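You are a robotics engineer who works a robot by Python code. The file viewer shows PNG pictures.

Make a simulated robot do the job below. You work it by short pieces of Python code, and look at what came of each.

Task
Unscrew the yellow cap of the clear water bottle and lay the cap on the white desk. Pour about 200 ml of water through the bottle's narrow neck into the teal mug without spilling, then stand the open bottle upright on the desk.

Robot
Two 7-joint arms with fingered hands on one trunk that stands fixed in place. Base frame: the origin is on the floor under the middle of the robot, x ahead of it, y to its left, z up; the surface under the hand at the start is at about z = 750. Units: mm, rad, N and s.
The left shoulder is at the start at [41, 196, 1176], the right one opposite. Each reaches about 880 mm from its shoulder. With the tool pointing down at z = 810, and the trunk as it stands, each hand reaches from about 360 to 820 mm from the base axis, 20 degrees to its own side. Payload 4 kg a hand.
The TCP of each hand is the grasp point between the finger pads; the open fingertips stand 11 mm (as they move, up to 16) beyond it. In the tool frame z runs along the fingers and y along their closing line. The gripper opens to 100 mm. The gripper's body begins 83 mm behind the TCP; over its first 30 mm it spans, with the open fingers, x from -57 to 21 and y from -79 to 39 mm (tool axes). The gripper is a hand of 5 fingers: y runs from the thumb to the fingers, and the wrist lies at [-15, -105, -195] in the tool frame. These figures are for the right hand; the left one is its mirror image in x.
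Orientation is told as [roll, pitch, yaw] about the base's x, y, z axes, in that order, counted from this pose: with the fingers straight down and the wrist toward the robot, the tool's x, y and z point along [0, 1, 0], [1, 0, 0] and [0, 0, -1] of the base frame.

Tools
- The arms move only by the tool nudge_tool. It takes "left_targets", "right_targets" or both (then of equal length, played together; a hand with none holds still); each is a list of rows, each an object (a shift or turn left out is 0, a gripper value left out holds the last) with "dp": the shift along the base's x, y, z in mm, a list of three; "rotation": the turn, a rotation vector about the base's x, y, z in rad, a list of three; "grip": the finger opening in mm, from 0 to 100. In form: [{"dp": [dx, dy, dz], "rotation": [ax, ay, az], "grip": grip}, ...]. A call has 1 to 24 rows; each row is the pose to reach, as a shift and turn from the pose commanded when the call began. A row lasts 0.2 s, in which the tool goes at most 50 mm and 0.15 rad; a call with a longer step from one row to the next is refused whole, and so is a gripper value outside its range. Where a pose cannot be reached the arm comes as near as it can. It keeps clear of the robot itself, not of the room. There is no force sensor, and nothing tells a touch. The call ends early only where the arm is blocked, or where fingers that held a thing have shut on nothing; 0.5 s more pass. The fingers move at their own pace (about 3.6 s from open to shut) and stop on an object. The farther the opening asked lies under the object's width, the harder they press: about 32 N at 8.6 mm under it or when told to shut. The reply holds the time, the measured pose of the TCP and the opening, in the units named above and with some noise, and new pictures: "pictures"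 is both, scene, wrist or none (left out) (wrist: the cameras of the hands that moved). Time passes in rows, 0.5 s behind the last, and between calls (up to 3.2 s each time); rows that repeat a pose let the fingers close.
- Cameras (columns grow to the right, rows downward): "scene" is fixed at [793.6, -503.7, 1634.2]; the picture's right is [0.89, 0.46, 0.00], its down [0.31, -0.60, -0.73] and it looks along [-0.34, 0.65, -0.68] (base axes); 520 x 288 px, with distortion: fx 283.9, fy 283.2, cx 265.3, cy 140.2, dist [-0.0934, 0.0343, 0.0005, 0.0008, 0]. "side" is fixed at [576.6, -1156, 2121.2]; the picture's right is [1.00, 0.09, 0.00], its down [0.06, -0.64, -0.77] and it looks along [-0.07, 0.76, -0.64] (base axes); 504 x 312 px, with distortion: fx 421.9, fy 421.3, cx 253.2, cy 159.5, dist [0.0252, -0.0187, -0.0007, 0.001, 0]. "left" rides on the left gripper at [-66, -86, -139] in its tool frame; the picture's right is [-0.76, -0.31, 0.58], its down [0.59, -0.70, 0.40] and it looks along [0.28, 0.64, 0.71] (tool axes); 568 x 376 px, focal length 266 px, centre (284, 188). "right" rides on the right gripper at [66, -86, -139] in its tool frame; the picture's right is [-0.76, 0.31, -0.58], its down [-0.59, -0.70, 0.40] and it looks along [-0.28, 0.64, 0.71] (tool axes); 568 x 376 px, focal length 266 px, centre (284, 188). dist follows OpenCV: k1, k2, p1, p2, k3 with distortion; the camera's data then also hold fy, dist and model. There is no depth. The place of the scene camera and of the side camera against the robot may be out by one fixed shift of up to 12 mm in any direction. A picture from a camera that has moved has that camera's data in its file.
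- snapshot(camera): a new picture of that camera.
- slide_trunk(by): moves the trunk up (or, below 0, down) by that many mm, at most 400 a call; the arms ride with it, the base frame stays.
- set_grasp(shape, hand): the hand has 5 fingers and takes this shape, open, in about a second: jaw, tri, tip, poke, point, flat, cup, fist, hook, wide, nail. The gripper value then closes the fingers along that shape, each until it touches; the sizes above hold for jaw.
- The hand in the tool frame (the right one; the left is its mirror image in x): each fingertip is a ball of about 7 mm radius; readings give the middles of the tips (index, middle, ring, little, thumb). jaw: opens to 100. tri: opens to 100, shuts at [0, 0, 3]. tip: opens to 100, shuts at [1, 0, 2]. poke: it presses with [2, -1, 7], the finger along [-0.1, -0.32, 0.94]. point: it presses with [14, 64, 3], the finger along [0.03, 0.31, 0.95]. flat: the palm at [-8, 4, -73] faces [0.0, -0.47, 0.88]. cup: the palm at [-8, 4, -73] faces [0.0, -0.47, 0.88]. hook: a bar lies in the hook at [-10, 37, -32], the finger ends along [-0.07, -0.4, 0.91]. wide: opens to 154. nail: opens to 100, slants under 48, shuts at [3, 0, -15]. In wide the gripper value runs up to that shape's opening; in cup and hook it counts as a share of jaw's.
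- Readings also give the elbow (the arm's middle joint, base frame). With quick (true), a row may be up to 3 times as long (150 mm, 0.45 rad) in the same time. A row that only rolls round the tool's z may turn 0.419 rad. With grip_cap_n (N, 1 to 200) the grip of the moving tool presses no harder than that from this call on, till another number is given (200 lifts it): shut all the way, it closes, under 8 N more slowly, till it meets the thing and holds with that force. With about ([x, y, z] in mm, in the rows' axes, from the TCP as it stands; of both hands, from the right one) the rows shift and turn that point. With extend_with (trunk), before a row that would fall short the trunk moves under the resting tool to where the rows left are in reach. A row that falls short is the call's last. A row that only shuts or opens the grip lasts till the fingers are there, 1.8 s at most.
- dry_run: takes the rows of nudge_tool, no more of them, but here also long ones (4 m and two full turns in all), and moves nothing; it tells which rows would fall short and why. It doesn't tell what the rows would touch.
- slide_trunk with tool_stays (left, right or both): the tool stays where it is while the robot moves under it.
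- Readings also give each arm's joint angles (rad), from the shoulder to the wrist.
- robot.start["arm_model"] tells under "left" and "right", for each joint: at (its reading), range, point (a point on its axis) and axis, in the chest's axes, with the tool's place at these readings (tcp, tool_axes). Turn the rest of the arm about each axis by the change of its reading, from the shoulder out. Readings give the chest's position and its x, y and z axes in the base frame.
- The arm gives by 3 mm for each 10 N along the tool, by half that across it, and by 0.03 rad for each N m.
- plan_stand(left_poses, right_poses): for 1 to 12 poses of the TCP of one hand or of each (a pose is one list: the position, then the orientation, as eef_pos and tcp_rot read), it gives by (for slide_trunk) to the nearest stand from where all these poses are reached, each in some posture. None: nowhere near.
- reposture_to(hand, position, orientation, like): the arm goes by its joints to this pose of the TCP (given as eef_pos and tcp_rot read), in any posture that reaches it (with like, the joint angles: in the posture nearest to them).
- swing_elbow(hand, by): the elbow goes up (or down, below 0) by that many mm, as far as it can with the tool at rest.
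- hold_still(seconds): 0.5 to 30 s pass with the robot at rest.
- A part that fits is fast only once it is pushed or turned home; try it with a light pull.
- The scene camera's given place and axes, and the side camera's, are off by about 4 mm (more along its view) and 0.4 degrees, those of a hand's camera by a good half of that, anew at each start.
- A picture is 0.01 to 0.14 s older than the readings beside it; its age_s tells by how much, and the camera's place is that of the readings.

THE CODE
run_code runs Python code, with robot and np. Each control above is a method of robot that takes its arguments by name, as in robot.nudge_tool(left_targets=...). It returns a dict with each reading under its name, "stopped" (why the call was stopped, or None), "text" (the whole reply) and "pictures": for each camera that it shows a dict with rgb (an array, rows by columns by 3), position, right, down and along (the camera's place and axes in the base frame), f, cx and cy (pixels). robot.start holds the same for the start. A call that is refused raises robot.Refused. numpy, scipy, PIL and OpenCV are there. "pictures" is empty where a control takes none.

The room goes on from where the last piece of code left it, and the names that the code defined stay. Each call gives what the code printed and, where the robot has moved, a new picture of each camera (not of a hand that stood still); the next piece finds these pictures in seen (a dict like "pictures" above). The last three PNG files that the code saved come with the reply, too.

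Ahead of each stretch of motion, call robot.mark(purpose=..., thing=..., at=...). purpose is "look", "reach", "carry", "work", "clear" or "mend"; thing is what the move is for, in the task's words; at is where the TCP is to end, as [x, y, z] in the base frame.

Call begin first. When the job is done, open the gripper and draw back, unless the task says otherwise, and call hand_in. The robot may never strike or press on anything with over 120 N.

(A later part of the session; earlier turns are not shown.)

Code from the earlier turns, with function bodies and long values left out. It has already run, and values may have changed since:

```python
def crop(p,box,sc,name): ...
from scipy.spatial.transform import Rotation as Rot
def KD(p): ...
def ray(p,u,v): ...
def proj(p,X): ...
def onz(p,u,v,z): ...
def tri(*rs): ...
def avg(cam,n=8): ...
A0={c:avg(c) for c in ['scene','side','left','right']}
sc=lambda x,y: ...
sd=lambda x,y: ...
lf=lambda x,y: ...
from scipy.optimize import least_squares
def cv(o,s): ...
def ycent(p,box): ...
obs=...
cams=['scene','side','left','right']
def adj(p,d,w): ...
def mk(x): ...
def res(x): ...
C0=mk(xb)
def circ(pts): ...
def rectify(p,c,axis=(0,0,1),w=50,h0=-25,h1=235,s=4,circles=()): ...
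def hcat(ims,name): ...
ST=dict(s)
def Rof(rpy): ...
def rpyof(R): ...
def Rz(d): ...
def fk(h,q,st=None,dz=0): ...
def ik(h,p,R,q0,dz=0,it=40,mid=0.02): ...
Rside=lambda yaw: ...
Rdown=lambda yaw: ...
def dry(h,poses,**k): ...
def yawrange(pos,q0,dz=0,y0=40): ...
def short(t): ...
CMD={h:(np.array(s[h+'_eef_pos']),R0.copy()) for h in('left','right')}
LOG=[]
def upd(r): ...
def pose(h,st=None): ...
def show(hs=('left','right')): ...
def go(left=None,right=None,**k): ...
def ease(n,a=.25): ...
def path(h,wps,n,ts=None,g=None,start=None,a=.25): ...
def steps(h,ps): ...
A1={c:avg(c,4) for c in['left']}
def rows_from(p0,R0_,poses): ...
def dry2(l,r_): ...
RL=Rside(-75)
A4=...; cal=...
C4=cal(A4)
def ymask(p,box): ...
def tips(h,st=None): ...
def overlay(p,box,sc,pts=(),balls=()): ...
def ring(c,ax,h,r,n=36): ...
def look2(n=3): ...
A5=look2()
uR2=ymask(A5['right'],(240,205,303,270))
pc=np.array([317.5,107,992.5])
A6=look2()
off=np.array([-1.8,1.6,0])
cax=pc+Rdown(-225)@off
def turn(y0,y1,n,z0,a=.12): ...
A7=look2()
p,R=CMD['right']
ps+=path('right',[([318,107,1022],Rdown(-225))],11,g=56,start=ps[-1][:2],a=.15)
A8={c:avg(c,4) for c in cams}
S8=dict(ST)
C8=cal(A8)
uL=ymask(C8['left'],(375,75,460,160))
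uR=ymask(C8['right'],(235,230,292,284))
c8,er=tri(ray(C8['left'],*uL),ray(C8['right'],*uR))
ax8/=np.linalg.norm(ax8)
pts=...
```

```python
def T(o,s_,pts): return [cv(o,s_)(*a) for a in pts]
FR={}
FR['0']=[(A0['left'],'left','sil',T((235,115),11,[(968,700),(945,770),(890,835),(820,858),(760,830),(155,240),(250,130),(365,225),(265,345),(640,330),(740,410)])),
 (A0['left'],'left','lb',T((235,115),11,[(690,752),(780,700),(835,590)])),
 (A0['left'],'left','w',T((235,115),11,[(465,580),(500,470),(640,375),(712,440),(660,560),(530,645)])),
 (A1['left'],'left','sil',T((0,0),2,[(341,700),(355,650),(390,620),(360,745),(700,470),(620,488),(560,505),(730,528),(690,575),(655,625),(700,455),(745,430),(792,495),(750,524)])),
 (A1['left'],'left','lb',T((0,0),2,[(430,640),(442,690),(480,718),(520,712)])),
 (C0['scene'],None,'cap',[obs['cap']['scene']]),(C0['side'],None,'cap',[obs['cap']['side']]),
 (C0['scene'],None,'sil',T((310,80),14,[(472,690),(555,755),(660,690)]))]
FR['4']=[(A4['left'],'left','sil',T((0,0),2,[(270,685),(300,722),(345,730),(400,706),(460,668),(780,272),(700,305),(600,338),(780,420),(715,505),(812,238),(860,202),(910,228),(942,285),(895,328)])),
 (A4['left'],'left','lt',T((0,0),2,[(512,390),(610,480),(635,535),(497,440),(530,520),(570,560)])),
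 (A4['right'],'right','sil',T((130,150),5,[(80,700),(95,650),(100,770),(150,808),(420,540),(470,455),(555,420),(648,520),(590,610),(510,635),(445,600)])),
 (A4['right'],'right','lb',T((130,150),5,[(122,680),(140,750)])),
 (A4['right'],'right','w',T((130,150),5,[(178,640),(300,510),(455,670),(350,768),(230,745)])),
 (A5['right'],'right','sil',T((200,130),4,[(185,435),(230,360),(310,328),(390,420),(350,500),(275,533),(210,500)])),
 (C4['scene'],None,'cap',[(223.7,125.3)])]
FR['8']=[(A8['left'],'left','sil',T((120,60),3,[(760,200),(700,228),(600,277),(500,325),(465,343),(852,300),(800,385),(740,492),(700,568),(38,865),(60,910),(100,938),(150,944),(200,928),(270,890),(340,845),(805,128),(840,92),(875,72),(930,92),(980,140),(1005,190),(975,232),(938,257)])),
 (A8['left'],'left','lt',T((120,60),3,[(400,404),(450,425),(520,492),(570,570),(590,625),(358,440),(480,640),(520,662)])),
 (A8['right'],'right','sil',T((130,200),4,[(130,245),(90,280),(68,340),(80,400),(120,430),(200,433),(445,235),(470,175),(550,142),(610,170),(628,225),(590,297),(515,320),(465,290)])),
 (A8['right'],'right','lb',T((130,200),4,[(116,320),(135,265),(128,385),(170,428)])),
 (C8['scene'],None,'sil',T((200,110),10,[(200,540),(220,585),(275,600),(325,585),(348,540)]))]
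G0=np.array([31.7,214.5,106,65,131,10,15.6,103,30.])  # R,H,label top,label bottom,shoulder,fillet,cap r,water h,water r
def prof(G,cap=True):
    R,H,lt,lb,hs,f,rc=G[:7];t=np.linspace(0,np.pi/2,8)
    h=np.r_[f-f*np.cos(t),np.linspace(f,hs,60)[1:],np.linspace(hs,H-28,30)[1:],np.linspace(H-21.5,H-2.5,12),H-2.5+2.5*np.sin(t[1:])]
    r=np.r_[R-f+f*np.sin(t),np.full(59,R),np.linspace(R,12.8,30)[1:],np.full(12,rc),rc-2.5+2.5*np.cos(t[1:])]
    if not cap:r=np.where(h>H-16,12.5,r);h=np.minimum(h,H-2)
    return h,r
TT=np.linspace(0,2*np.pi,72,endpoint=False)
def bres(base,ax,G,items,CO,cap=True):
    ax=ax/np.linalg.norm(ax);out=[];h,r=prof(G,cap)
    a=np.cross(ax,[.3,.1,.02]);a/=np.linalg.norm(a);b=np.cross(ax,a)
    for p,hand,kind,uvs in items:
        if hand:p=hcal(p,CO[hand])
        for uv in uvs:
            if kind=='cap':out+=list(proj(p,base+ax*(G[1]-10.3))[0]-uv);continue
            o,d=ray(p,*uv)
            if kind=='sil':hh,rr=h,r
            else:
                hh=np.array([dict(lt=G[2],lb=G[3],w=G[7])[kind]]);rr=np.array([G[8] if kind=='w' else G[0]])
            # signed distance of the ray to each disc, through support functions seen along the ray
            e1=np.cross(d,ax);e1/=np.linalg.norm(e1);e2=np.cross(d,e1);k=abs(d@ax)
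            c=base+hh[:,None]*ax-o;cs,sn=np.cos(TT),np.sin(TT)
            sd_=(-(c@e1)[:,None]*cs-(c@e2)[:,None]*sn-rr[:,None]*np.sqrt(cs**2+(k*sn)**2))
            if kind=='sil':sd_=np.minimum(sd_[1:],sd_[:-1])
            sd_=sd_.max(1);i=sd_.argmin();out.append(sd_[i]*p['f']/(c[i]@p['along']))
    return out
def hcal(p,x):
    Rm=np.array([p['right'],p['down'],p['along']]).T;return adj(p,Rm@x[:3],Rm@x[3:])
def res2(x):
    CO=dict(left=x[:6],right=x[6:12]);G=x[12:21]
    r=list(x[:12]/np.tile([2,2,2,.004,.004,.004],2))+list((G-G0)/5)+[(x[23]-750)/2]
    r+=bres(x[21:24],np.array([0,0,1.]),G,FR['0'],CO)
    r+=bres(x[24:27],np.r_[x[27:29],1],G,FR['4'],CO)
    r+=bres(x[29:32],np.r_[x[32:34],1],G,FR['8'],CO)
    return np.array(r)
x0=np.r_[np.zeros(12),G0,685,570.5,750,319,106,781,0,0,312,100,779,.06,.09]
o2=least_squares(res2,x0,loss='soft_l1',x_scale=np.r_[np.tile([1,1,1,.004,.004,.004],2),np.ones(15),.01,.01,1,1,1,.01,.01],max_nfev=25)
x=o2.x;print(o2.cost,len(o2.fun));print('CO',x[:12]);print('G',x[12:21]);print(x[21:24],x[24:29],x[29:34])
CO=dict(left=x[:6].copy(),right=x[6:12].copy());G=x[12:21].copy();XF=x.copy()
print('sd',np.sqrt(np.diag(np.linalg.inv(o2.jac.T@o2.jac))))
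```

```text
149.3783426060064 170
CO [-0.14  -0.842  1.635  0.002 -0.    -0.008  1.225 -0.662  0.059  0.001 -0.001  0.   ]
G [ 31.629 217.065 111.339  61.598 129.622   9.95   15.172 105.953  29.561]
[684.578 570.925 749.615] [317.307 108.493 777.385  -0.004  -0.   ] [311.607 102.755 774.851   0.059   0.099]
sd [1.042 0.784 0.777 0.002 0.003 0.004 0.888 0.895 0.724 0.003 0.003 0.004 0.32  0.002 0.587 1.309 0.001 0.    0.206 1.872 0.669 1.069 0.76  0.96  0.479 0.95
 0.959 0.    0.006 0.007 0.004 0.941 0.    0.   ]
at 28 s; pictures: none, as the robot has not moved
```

```python
TT=np.linspace(0,2*np.pi,120,endpoint=False)
def bres(base,ax,G,items,CO,cap=True):
    ax=ax/np.linalg.norm(ax);out=[];h,r=prof(G,cap);cs,sn=np.cos(TT),np.sin(TT)
    parts=[np.r_[0:8,66,95],np.r_[96,107:len(h)]]
    for p,hand,kind,uvs in items:
        if hand:p=hcal(p,CO[hand])
        for uv in uvs:
            if kind=='cap':out+=list(proj(p,base+ax*(G[1]-10.3))[0]-uv);continue
            o,d=ray(p,*uv)
            if kind=='sil':pp=[(h[i],r[i]) for i in parts]
            else:pp=[(np.array([dict(lt=G[2],lb=G[3],w=G[7])[kind]]),np.array([G[8] if kind=='w' else G[0]]))]
            e1=np.cross(d,ax);e1/=np.linalg.norm(e1);e2=np.cross(d,e1);k=abs(d@ax);v=[]
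            for hh,rr in pp:
                c=base+hh[:,None]*ax-o
                v.append((-(c@e1)[:,None]*cs-(c@e2)[:,None]*sn-rr[:,None]*np.sqrt(cs**2+(k*sn)**2)).min(0).max())
            out.append(min(v)*p['f']/((base+ax*110-o)@p['along']))
    return out
def lsq(f,x0,sc_,n=20):
    sc_=np.array(sc_,float)
    def J(x):return np.array([(f(x+e*sc_*.3)-f(x-e*sc_*.3))/(.6*(e@sc_)) for e in np.eye(len(x))]).T
    return least_squares(f,x0,jac=J,loss='soft_l1',x_scale=sc_,max_nfev=n)
TT=np.linspace(0,2*np.pi,720,endpoint=False)
o2=lsq(res2,XF,np.r_[np.tile([1,1,1,.004,.004,.004],2),np.ones(15),.01,.01,1,1,1,.01,.01],10)
x=o2.x;print(o2.cost,len(o2.fun));print('CO',x[:12]);print('G',x[12:21]);print(x[21:24],x[24:29],x[29:34])
CO=dict(left=x[:6].copy(),right=x[6:12].copy());G=x[12:21].copy();XF=x.copy()
print('sd',np.sqrt(np.diag(np.linalg.inv(o2.jac.T@o2.jac))));print(o2.fun.round(1))
```

```text
119.00583459798604 170
CO [ 0.576 -0.684  0.349  0.003 -0.001 -0.003  1.092 -1.552  0.975  0.     0.001 -0.001]
G [ 31.677 219.097 113.544  62.517 129.22   12.1    15.402 107.621  29.27 ]
[683.238 569.747 749.277] [317.22  109.659 775.57   -0.01   -0.006] [309.853 106.788 773.542   0.065   0.072]
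sd [1.272 1.189 1.354 0.003 0.003 0.004 1.28  1.348 1.929 0.003 0.004 0.004 0.338 1.816 1.847 2.176 2.426 2.851 0.263 2.482 0.701 1.226 0.991 1.734 0.981 1.132
 1.805 0.005 0.006 1.007 1.023 1.787 0.005 0.006]
[  0.3  -0.3   0.2   0.6  -0.3  -0.7   0.5  -0.8   0.5   0.1   0.4  -0.2  -0.    0.9   1.5  -0.5  -0.4   0.4  -0.    0.9  -0.1  -0.4  -0.   -0.1   0.6   0.7
  -0.7  -0.3  -0.6  -0.1   0.5   0.3   1.2   0.4  -0.1  -0.6   0.4  -0.5   0.2   0.1  -1.2   0.4   0.9   0.4   0.   -0.6   0.3   0.2   0.1  -0.1  -0.3   2.
   1.1  -1.5  -1.1   0.5  -1.7   1.1  -0.4   2.7  -0.1   0.1   0.1   0.   -0.5  -0.3   0.   -1.5   0.6  -0.2  -0.6  -1.6   3.   -0.4   1.    0.7   2.9  -1.2
   0.2   0.7   0.2  -0.5  -0.2  -0.3   2.   -0.1   2.1   1.   -0.3  -0.   -1.4  -2.  -12.4  -0.   -0.    1.1   0.7  -1.5 -14.5   0.3   0.3   1.4  -1.6   1.2
  -0.8  -0.1  -8.4  -1.1   1.7   3.3   0.4   0.2 -10.6   0.1  -0.    1.5  -0.7  -0.9  -1.   -1.2   1.   -0.6   2.4   5.3   0.3   1.7   1.2  -0.9  -3.7  -1.5
   0.4   0.7   1.6   0.1  -0.4  -0.5  -0.8  -0.6  -1.5   0.6   0.9  -0.1  -0.4   0.5  -0.    0.4  -0.3  -0.6  -0.6  -0.7   0.2  -0.4  -0.8 -12.1  -0.3   0.5
   1.    0.4  -1.    0.   -8.5   1.4   0.7   1.7   1.7   0.4   0.5  -0.3  -0.8  -1.6]
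at 28 s; pictures: none, as the robot has not moved
```

```python
def bres(base,ax,G,items,CO,cap=True):
    ax=ax/np.linalg.norm(ax);out=[];h,r=prof(G,cap);cs,sn=np.cos(TT),np.sin(TT)
    parts=[np.r_[0:8,66,95],np.r_[96,107:len(h)]]
    for p,hand,kind,uvs in items:
        if hand:p=hcal(p,CO[hand])
        for uv in uvs:
            if kind=='cap':out+=list(proj(p,base+ax*(G[1]-10.3))[0]-uv);continue
            o,d=ray(p,*uv)
            if kind=='sil':pp=[(h[i],r[i]) for i in parts]
            elif isinstance(kind,tuple):pp=[(np.array([kind[0]]),np.array([kind[1]]))]
            else:pp=[(np.array([dict(lt=G[2],lb=G[3],w=G[7])[kind]]),np.array([G[8] if kind=='w' else G[0]]))]
            e1=np.cross(d,ax);e1/=np.linalg.norm(e1);e2=np.cross(d,e1);k=abs(d@ax);v=[]
            for hh,rr in pp:
                c=base+hh[:,None]*ax-o
                v.append((-(c@e1)[:,None]*cs-(c@e2)[:,None]*sn-rr[:,None]*np.sqrt(cs**2+(k*sn)**2)).min(0).max())
            out.append(min(v,key=abs)*p['f']/((base+ax*110-o)@p['along']))
    return out
o2=lsq(res2,XF,np.r_[np.tile([1,1,1,.004,.004,.004],2),np.ones(15),.01,.01,1,1,1,.01,.01],10)
x=o2.x;print(o2.cost,len(o2.fun));print('CO',x[:12]);print('G',x[12:21]);print(x[21:24],x[24:29],x[29:34])
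CO=dict(left=x[:6].copy(),right=x[6:12].copy());G=x[12:21].copy();XF=x.copy()
print(o2.fun.round(1))
```

```text
58.94982278950036 170
CO [ 0.674 -1.723  0.261  0.    -0.002 -0.003  0.285 -0.431  2.244  0.001  0.002 -0.001]
G [ 31.707 218.877 113.11   61.647 130.891  10.856  15.203 106.51   29.279]
[683.517 570.225 749.712] [317.545 109.814 776.478  -0.009  -0.004] [310.3   106.889 774.312   0.066   0.072]
[ 0.3 -0.9  0.1  0.1 -0.4 -0.9  0.1 -0.2  1.1  0.1  0.4 -0.2  0.   0.9  1.4 -0.7 -0.   0.2 -0.1  0.7 -0.1 -0.1  0.  -0.1  0.6  0.7 -0.7 -0.4 -0.5 -0.   0.5
  0.3  1.2  0.3 -0.1 -0.5  0.4 -0.4  0.3  0.1 -1.3  0.3  1.   0.4  0.1 -0.4  0.5  0.1 -0.3 -0.2 -0.7  1.5  1.4 -1.  -1.   0.4 -1.9  0.9 -0.5  2.9 -0.   0.1
  0.2 -0.1 -0.4 -0.3 -0.  -1.5  0.5 -0.3 -0.6 -1.5  3.4 -0.8  0.2  0.4  2.2 -1.   0.1  0.5  0.1 -0.1 -0.2 -0.4  1.9 -0.2  2.   0.9 -0.3 -0.  -1.4 -2.   0.9
  0.4 -0.3 -0.1  0.5  0.6  0.5  0.5  0.4  1.7 -1.7  0.7 -1.   0.  -2.8 -0.8  0.4  1.4  0.1  0.4 -2.5  0.3 -0.2  1.5 -0.7 -1.2 -1.5 -1.9  0.9 -0.9  1.7  4.5
  0.3  1.8  1.2 -1.  -3.8 -1.5  0.4  1.2  2.1  0.6 -0.2 -0.3 -0.6 -0.3 -1.3  0.7  0.9 -0.1 -0.4  0.5  0.1  0.3 -0.4 -0.7 -0.6 -0.6  0.3 -0.4 -0.8  0.2  0.2
  0.4 -0.2 -0.9 -1.2  0.2 -0.3  1.6  0.8  1.9  1.8  0.5  0.5 -0.3 -0.9 -1.7]
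at 28 s; pictures: none, as the robot has not moved
```

```python
pm,Rm=pose('left',S8)
Rm=Rot.from_rotvec([.004,-.004,0]).as_matrix()@Rm
axw=np.r_[XF[32:34],1];axw/=np.linalg.norm(axw)
def align(a,b):
    v=np.cross(a,b);n=np.linalg.norm(v);return Rot.from_rotvec(v/n*np.arctan2(n,a@b)).as_matrix()
dR=align(axw,np.array([0,0,1.]));RL2=dR@Rm
pl2=np.array([311,110,747.])+dR@(pm-XF[29:32])-[.5,2,0]
print(pl2,Rot.from_matrix(RL2@RL.T).as_rotvec())
l=path('left',[(pl2+[0,0,12],RL2),(pl2,RL2)],8,ts=[.55,1],g=0,a=.4)
rr=path('right',[([312,110,992],Rdown(-225)),([311,111,963],Rdown(-225))],10,ts=[.6,1],g=56,a=.4)
print(dry2(l,rr))
robot.mark(purpose='mend',thing='clear water bottle',at=pl2.tolist())
r=go(left=l,right=rr);print(ST['right_fingertips'],ST['left_fingertips'])
A9=look2();A9['scene']=avg('scene',4);S9=dict(ST)
def cal(A): return {c:(dict(C0[c],rgb=A[c]['rgb']) if c in('scene','side') else hcal(A[c],CO[c])) for c in A}
hcat([rectify(p,[311,110,750],s=4,w=45,circles=[(218,14),(198,15.2),(113,31.7),(10,31.7)]) for p in cal(A9).values()],'c.png')
```

```text
[316.65   92.896 858.238] [ 0.063 -0.055  0.   ]
every row is in reach
t 30.1 stopped None chest [21.2, 0.4, 1177.4]
left [319.   94.6 856.3] err [ 2.35   1.704 -1.938] [-0.013  0.016 -0.   ] grip 39.1 elbow [-74.5, 433.1, 954.6] q [-0.525, 0.792, -0.339, 2.183, 0.424, 0.26, 1.473]
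right [313.2 111.  961.2] err [ 2.2  0.  -1.8] [-0.003 -0.004 -0.01 ] grip 57.3 elbow [373.6, -259.4, 1239.1] q [1.852, 0.271, -1.847, 1.913, -0.892, 0.881, 2.124]
[[9.5, 34.5, 4.9], [-9.0, 34.7, 4.3], [-24.4, -16.6, -40.8], [-32.7, -15.3, -48.1], [0.0, -36.0, 2.4]] [[-5.9, 29.7, 4.1], [11.7, 26.6, 3.5], [26.3, 27.6, 0.7], [42.9, 29.7, -12.3], [-1.3, -33.1, 3.5]]
at 30 s; pictures: scene, right, left, side, a.png, c.png
```

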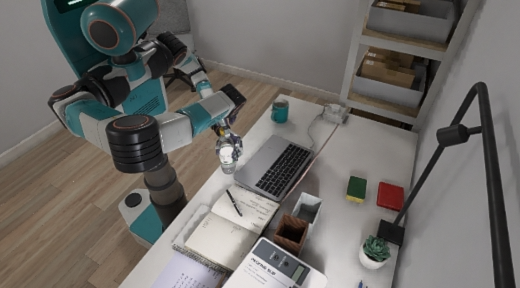

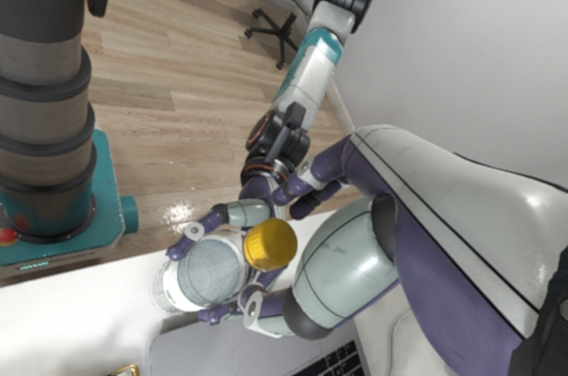

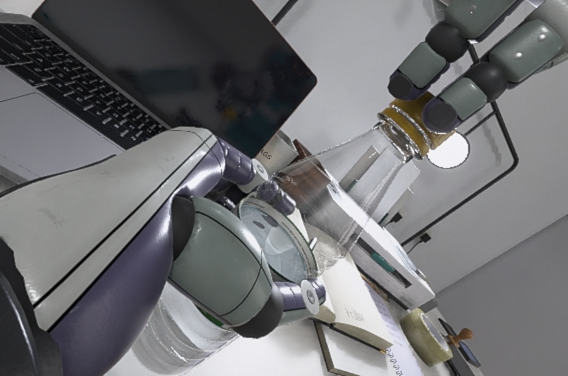

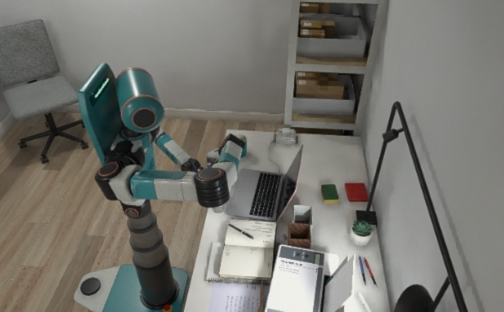

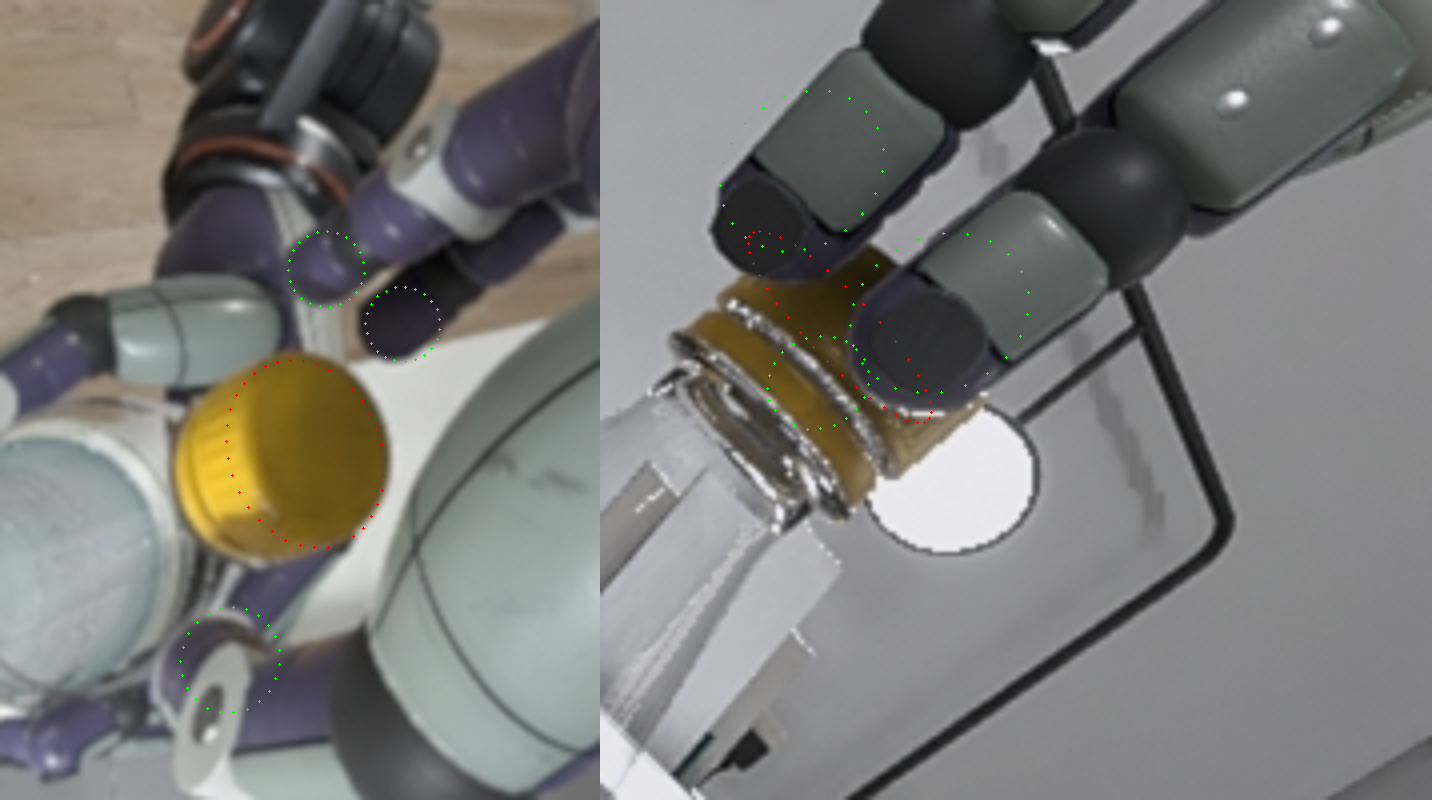

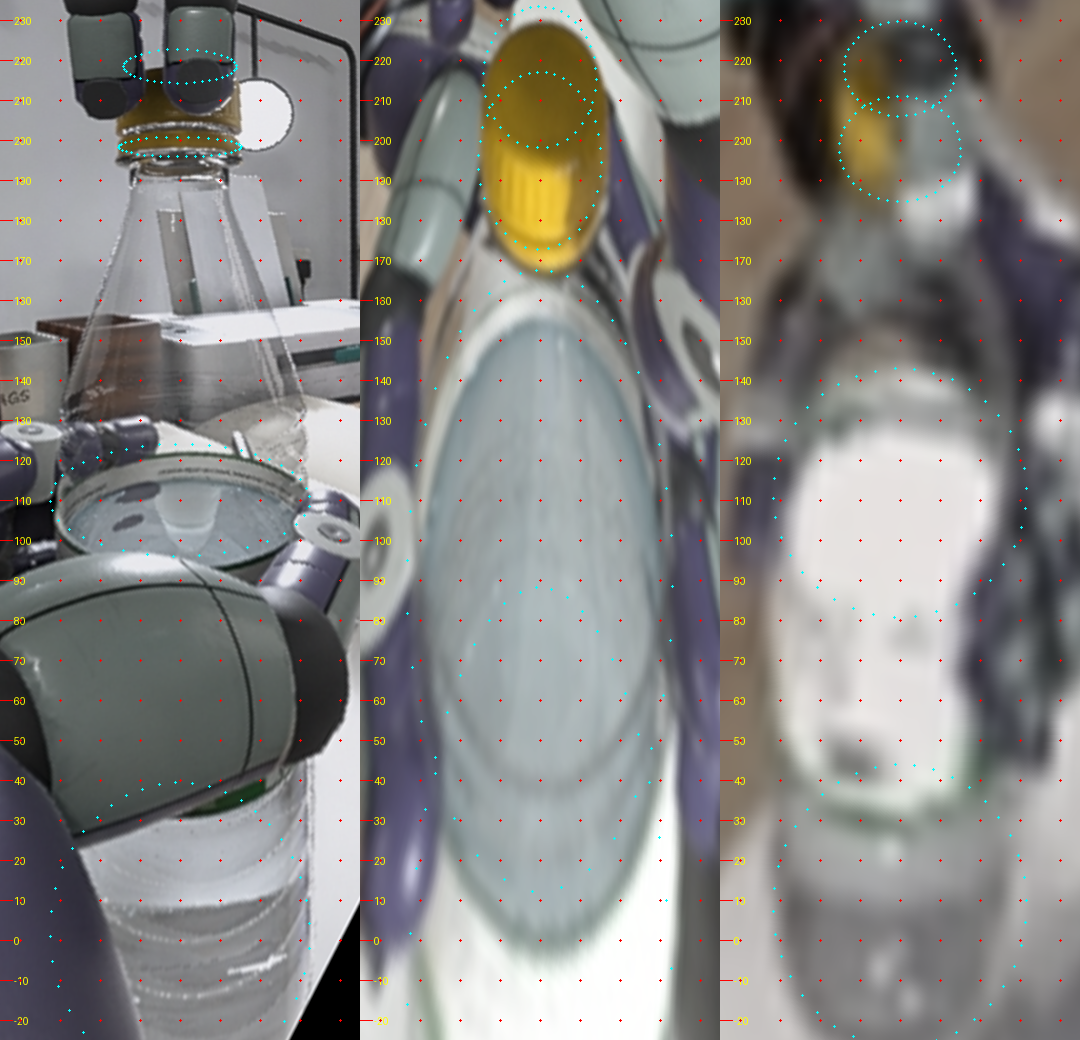

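```python
def captool(p,uv,st,z=6):
    P_,R=pose('right',st);o,d=ray(hcal(p,CO['right']),*uv);o=R.T@(o-P_);d=R.T@d;return o+d*(z-o[2])/d[2]
u9=ymask(A9['right'],(238,210,303,276));print(u9)
S5=[l_ for l_ in LOG if l_['time']==18.8][0];S6=[l_ for l_ in LOG if l_['time']==21.4][0]
print('first before',captool(A5['right'],uR2,S5,9.5),'gripped',captool(A6['right'],(276.7,241),S6,7.3),'now',captool(A9['right'],u9,S9,6))
C9=cal(A9)
it=[(A9['right'],'right','sil',T((200,130),4,[(176,465),(215,385),(300,352),(365,385),(389,460),(345,538),(265,562),(200,528)])),
(A9['left'],'left','sil',T((360,30),4,[(118,298),(150,272),(295,476),(345,440),(382,408),(80,372),(10,410),(165,530),(100,640),(30,760)])),
(A9['left'],'left','sil',T((120,60),3,[(38,865),(60,910),(100,938),(150,944),(200,928),(270,890),(340,845)])),
(A9['right'],'right','sil',[(151.5,290),(156,273),(160,307)])]
o=lsq(lambda x:np.array(bres(x[:3],np.r_[x[3:],1],G,it,CO)),np.array([311,110,747,0,0.]),[1,1,1,.01,.01]);print(o.x,o.fun.round(1))
top=o.x[:3]+np.r_[o.x[3:],1]*G[1];P_,R=pose('right');print(top,R.T@(top-P_))
hcat([overlay(A8['left'],(120,240,280,376),4),overlay(A9['left'],(120,240,280,376),4)],'a.png')
```

```text
(269.62795852133297, 244.18792052560752)
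first before [-0.108  5.712  9.5  ] gripped [-2.222  4.229  7.3  ] now [ 2.765 -1.345  6.   ]
[311.367 109.547 746.028   0.001   0.002] [-0.7  0.5 -0.4 -0.1 -0.5  0.5  0.3 -0.7  0.3  0.  -0.1  0.3  0.3 -0.4 -0.4 -0.5 -1.6  0.5 -1.5  0.6  0.7 -0.4 -2.   0.6  2.  -0.1 -0.7 -0.2]
[311.62  109.991 964.905] [ 1.831  0.366 -3.709]
at 30 s; pictures: a.png
```

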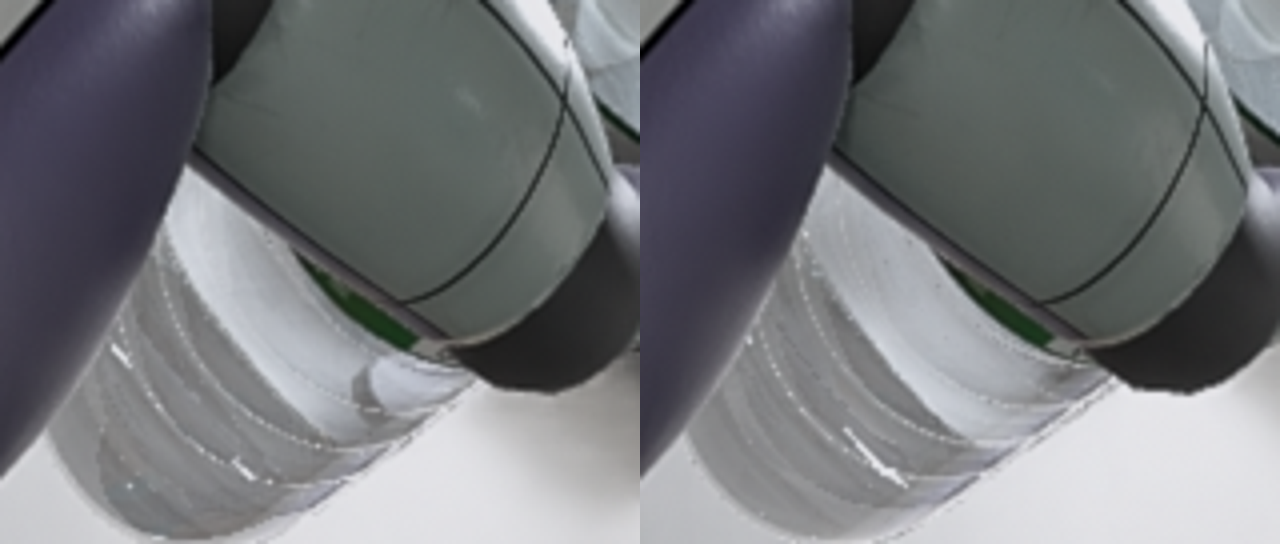

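```python
robot.mark(purpose='reach',thing='yellow cap',at=[311,111,961])
pl3=pl2+[0,0,-4];pc=np.array([311,111,961.5])
gs=[50,44,38,32,26,20,17,17]
l=[(pl2+(pl3-pl2)*min(1,(i+1)/3),RL2,0) for i in range(len(gs))]
r=go(left=l,right=[(pc,Rdown(-225),g) for g in gs]);print(ST['right_fingertips'],ST['left_fingertips'])
A10=look2();S10=dict(ST)
```

```text
t 33.3 stopped None chest [21.1, 0.2, 1177.4]
left [317.7  93.9 857.2] err [1.05  1.004 2.962] [-0.009  0.009  0.002] grip 39.1 elbow [-76.3, 432.4, 954.5] q [-0.525, 0.791, -0.342, 2.18, 0.421, 0.269, 1.47]
right [313.1 110.7 961.4] err [ 2.1 -0.3 -0.1] [-0.003 -0.004 -0.01 ] grip 23.4 elbow [374.6, -259.9, 1239.3] q [1.85, 0.271, -1.848, 1.913, -0.895, 0.88, 2.122]
[[9.4, 19.3, 3.0], [-9.8, 15.3, 1.7], [-22.8, -19.4, -53.3], [-31.0, -17.7, -60.2], [-0.5, -18.9, 1.5]] [[-5.9, 29.7, 4.1], [11.7, 26.6, 3.5], [26.3, 27.6, 0.7], [42.9, 29.7, -12.3], [-1.3, -33.1, 3.5]]
at 33 s; pictures: scene, right, side, a.png
```

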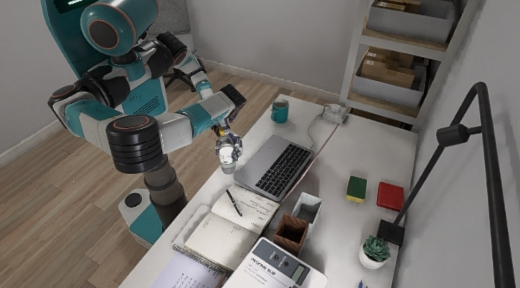

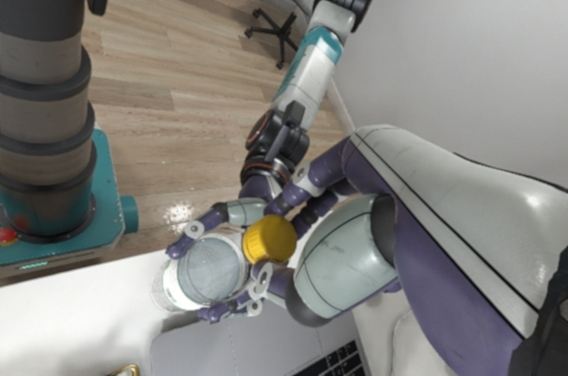

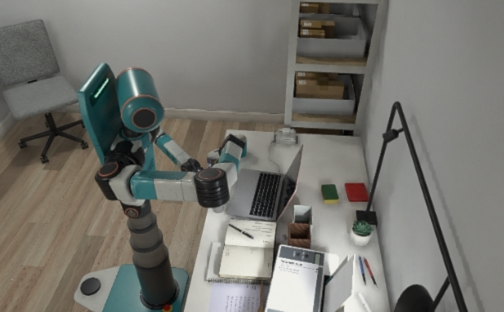

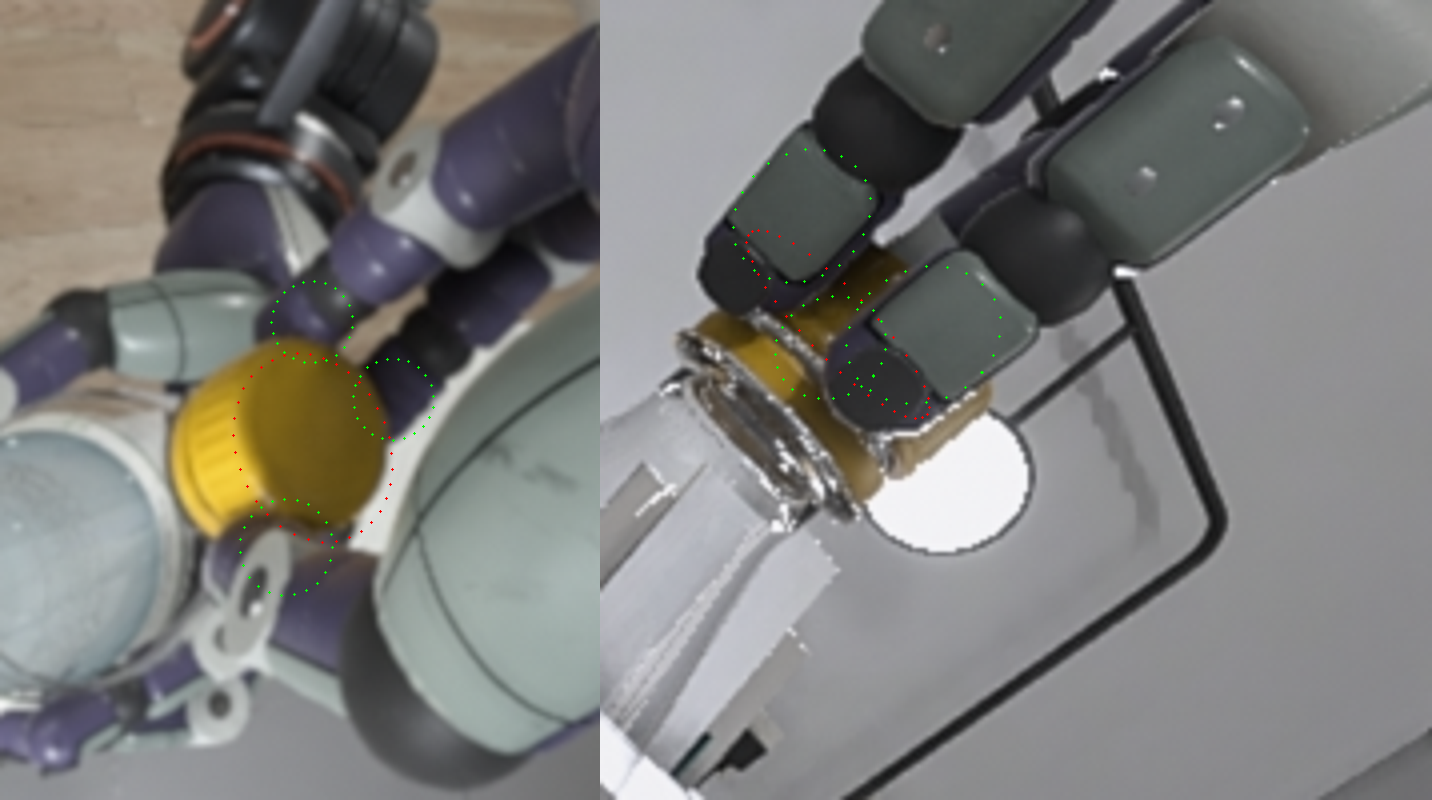

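```python
off=np.array([3.,.5,0]);cax=pc+Rdown(-225)@off
def turn(y0,y1,n,z0,a=.12,g=17):
    return [(np.r_[cax[:2],z0+(y-y0)/360*3]-Rdown(y)@off,Rdown(y),g) for y in y0+(y1-y0)*ease(n,a)]
robot.mark(purpose='work',thing='yellow cap',at=(cax+[0,0,3]).tolist())
r=go(right=turn(-225,-203,5,pc[2],.3));print(ST['right_fingertips']);show(['left']);print(ST['left_fingertips'])
A11=look2();S11=dict(ST)
hcat([overlay(A10['right'],(235,205,305,280),10),overlay(A11['right'],(235,205,305,280),10)],'b.png')
hcat([overlay(A10['left'],(130,150,350,376),3),overlay(A11['left'],(130,150,350,376),3)],'c.png')
```

```text
t 34.9 stopped None chest [21.1, 0.4, 1177.3]
right [311.2 112.7 960.4] err [ 1.042  0.902 -1.283] [-0.005 -0.003 -0.017] grip 22.0 elbow [381.1, -226.6, 1217.1] q [1.78, 0.176, -1.777, 1.77, -0.831, 1.162, 1.789]
[[8.0, 19.4, 4.1], [-11.0, 15.5, 3.4], [-23.4, -18.0, -55.2], [-32.5, -17.2, -62.8], [5.0, -19.4, 2.1]]
t 34.9 stopped None chest [21.1, 0.4, 1177.3]
left [317.3  93.8 857. ] err [0.65  0.904 2.762] [-0.01   0.011  0.007] grip 39.1 elbow [-79.3, 429.8, 952.1] q [-0.532, 0.778, -0.337, 2.182, 0.419, 0.265, 1.463]
[[-7.1, 29.4, 4.8], [11.7, 26.6, 3.5], [26.3, 27.6, 0.7], [42.9, 29.7, -12.3], [-1.3, -33.1, 3.5]]
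at 35 s; pictures: scene, right, side, a.png, b.png, c.png
```

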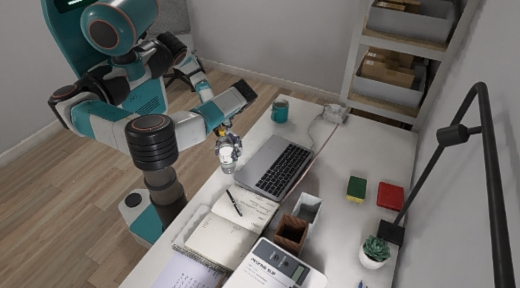

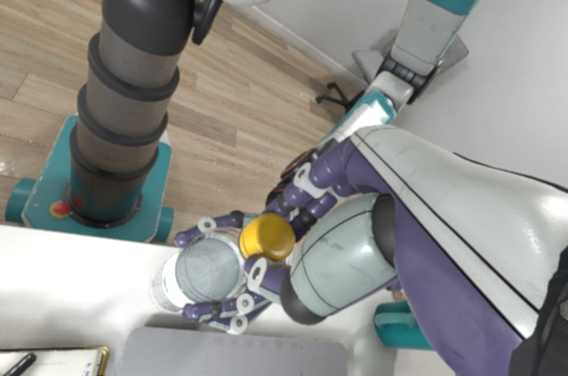

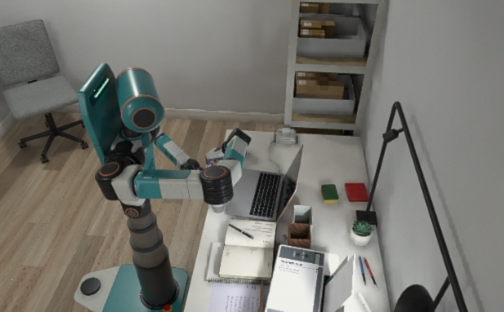

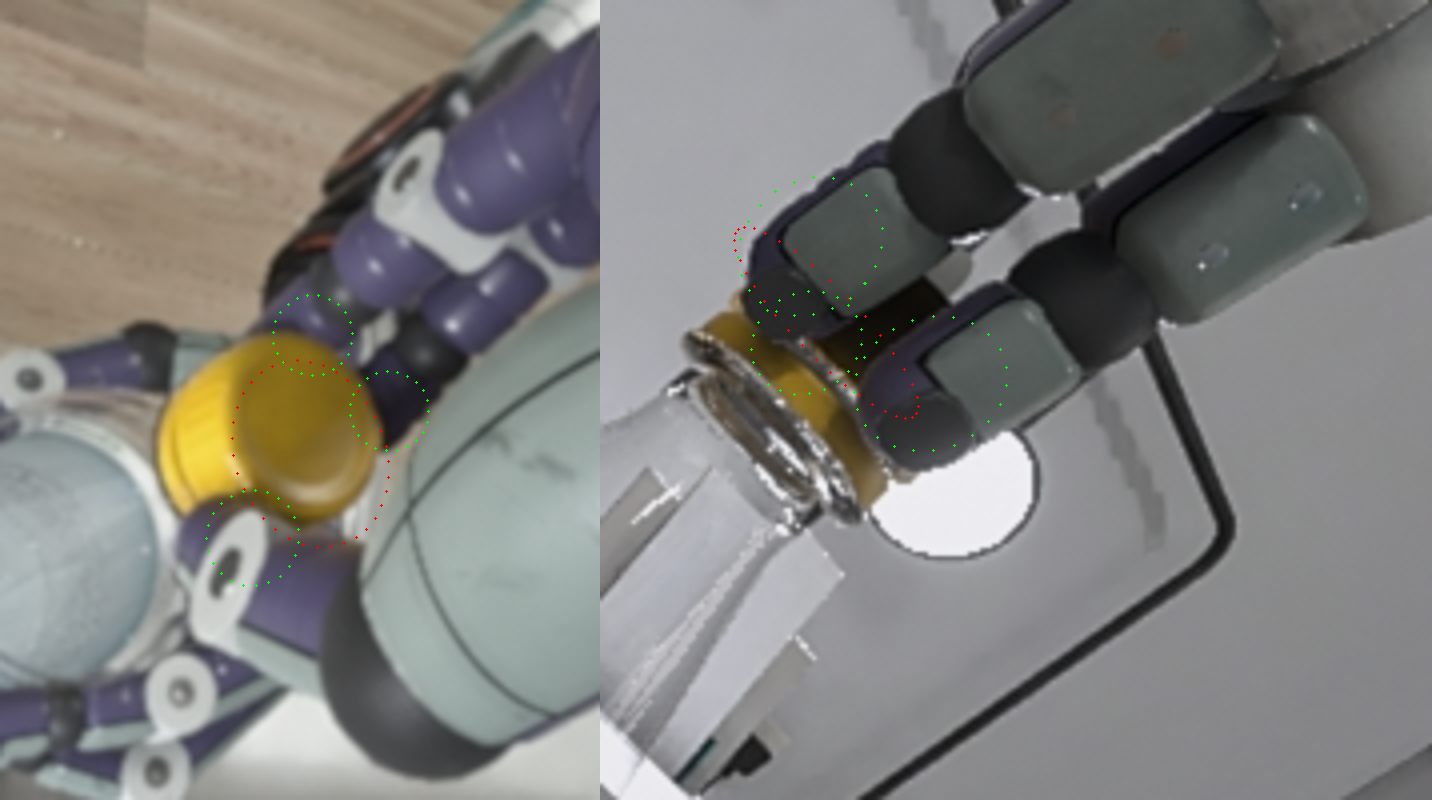

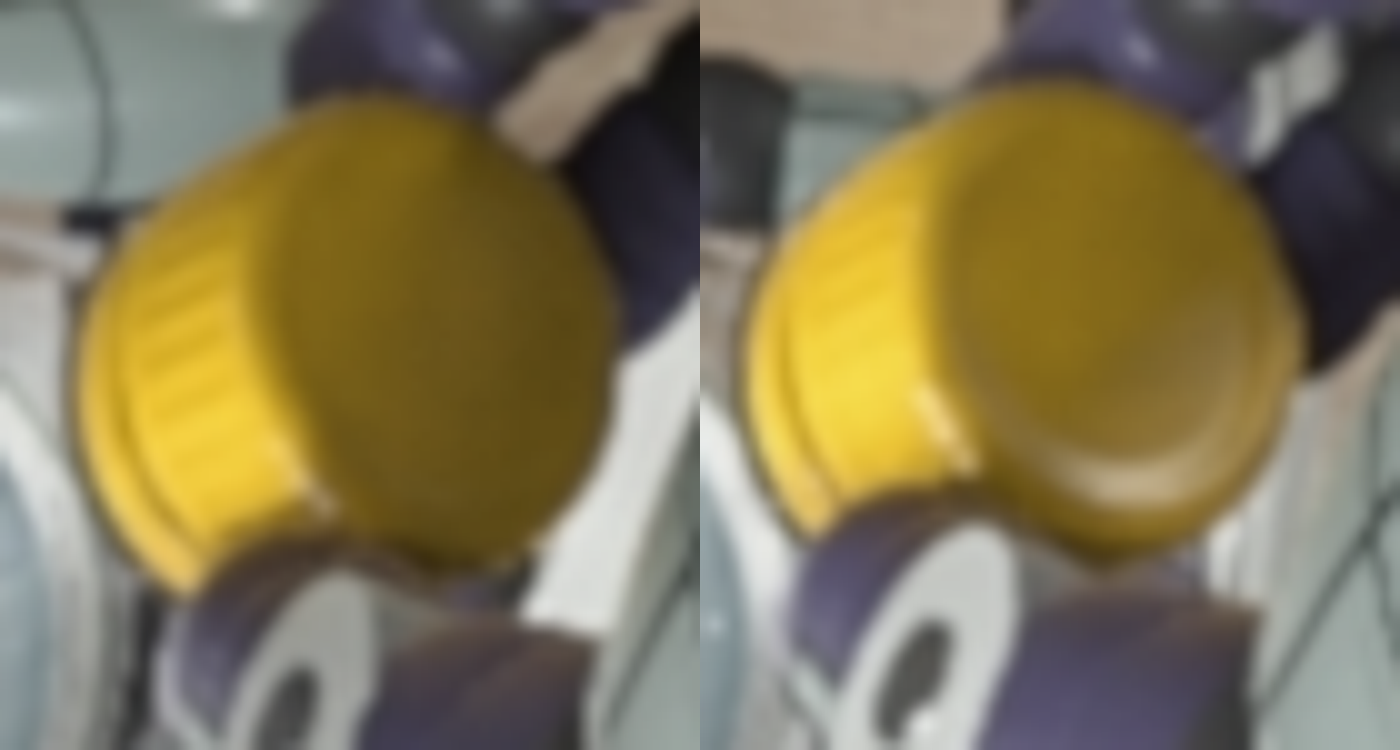

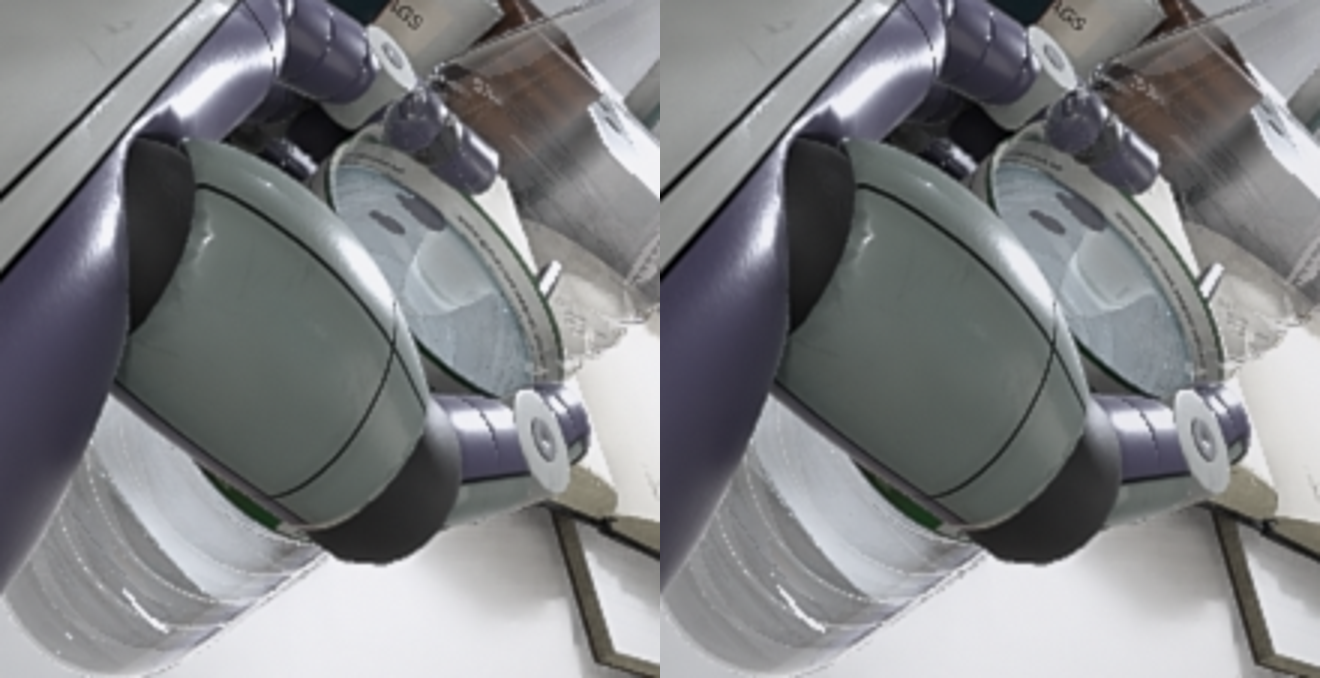

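```python
off=np.array([4.5,.5,0]);cax=CMD['right'][0]+Rdown(-203)@off
r=go(right=turn(-203,-173,6,CMD['right'][0][2]+.5,.3,g=14));print(ST['right_fingertips']);show(['left']);print(ST['left_fingertips'])
A12=look2();S12=dict(ST)
hcat([overlay(A11['right'],(235,205,305,280),10),overlay(A12['right'],(235,205,305,280),10)],'b.png')
hcat([overlay(A11['left'],(130,150,350,376),3),overlay(A12['left'],(130,150,350,376),3)],'c.png')
```

```text
t 36.6 stopped None chest [21.0, 0.3, 1177.4]
right [305.3 114.4 963.8] err [-2.587  2.021  1.367] [ 0.003 -0.003 -0.006] grip 6.6 elbow [384.0, -174.1, 1207.1] q [1.749, 0.021, -1.733, 1.63, -0.829, 1.494, 1.393]
[[8.6, 10.0, 2.8], [-8.6, 9.3, 4.2], [-22.9, -19.1, -54.0], [-32.0, -17.3, -62.3], [-4.8, -1.3, -2.4]]
t 36.6 stopped None chest [21.0, 0.3, 1177.4]
left [319.4  92.5 856.9] err [ 2.75  -0.396  2.662] [-0.012  0.02   0.   ] grip 39.9 elbow [-72.8, 430.1, 952.7] q [-0.517, 0.785, -0.347, 2.182, 0.422, 0.251, 1.471]
[[-7.1, 30.8, 3.5], [9.7, 26.2, 3.3], [26.7, 27.0, -0.7], [42.2, 30.5, -12.3], [-1.5, -30.4, 2.6]]
at 37 s; pictures: scene, right, side, a.png, b.png, c.png
```

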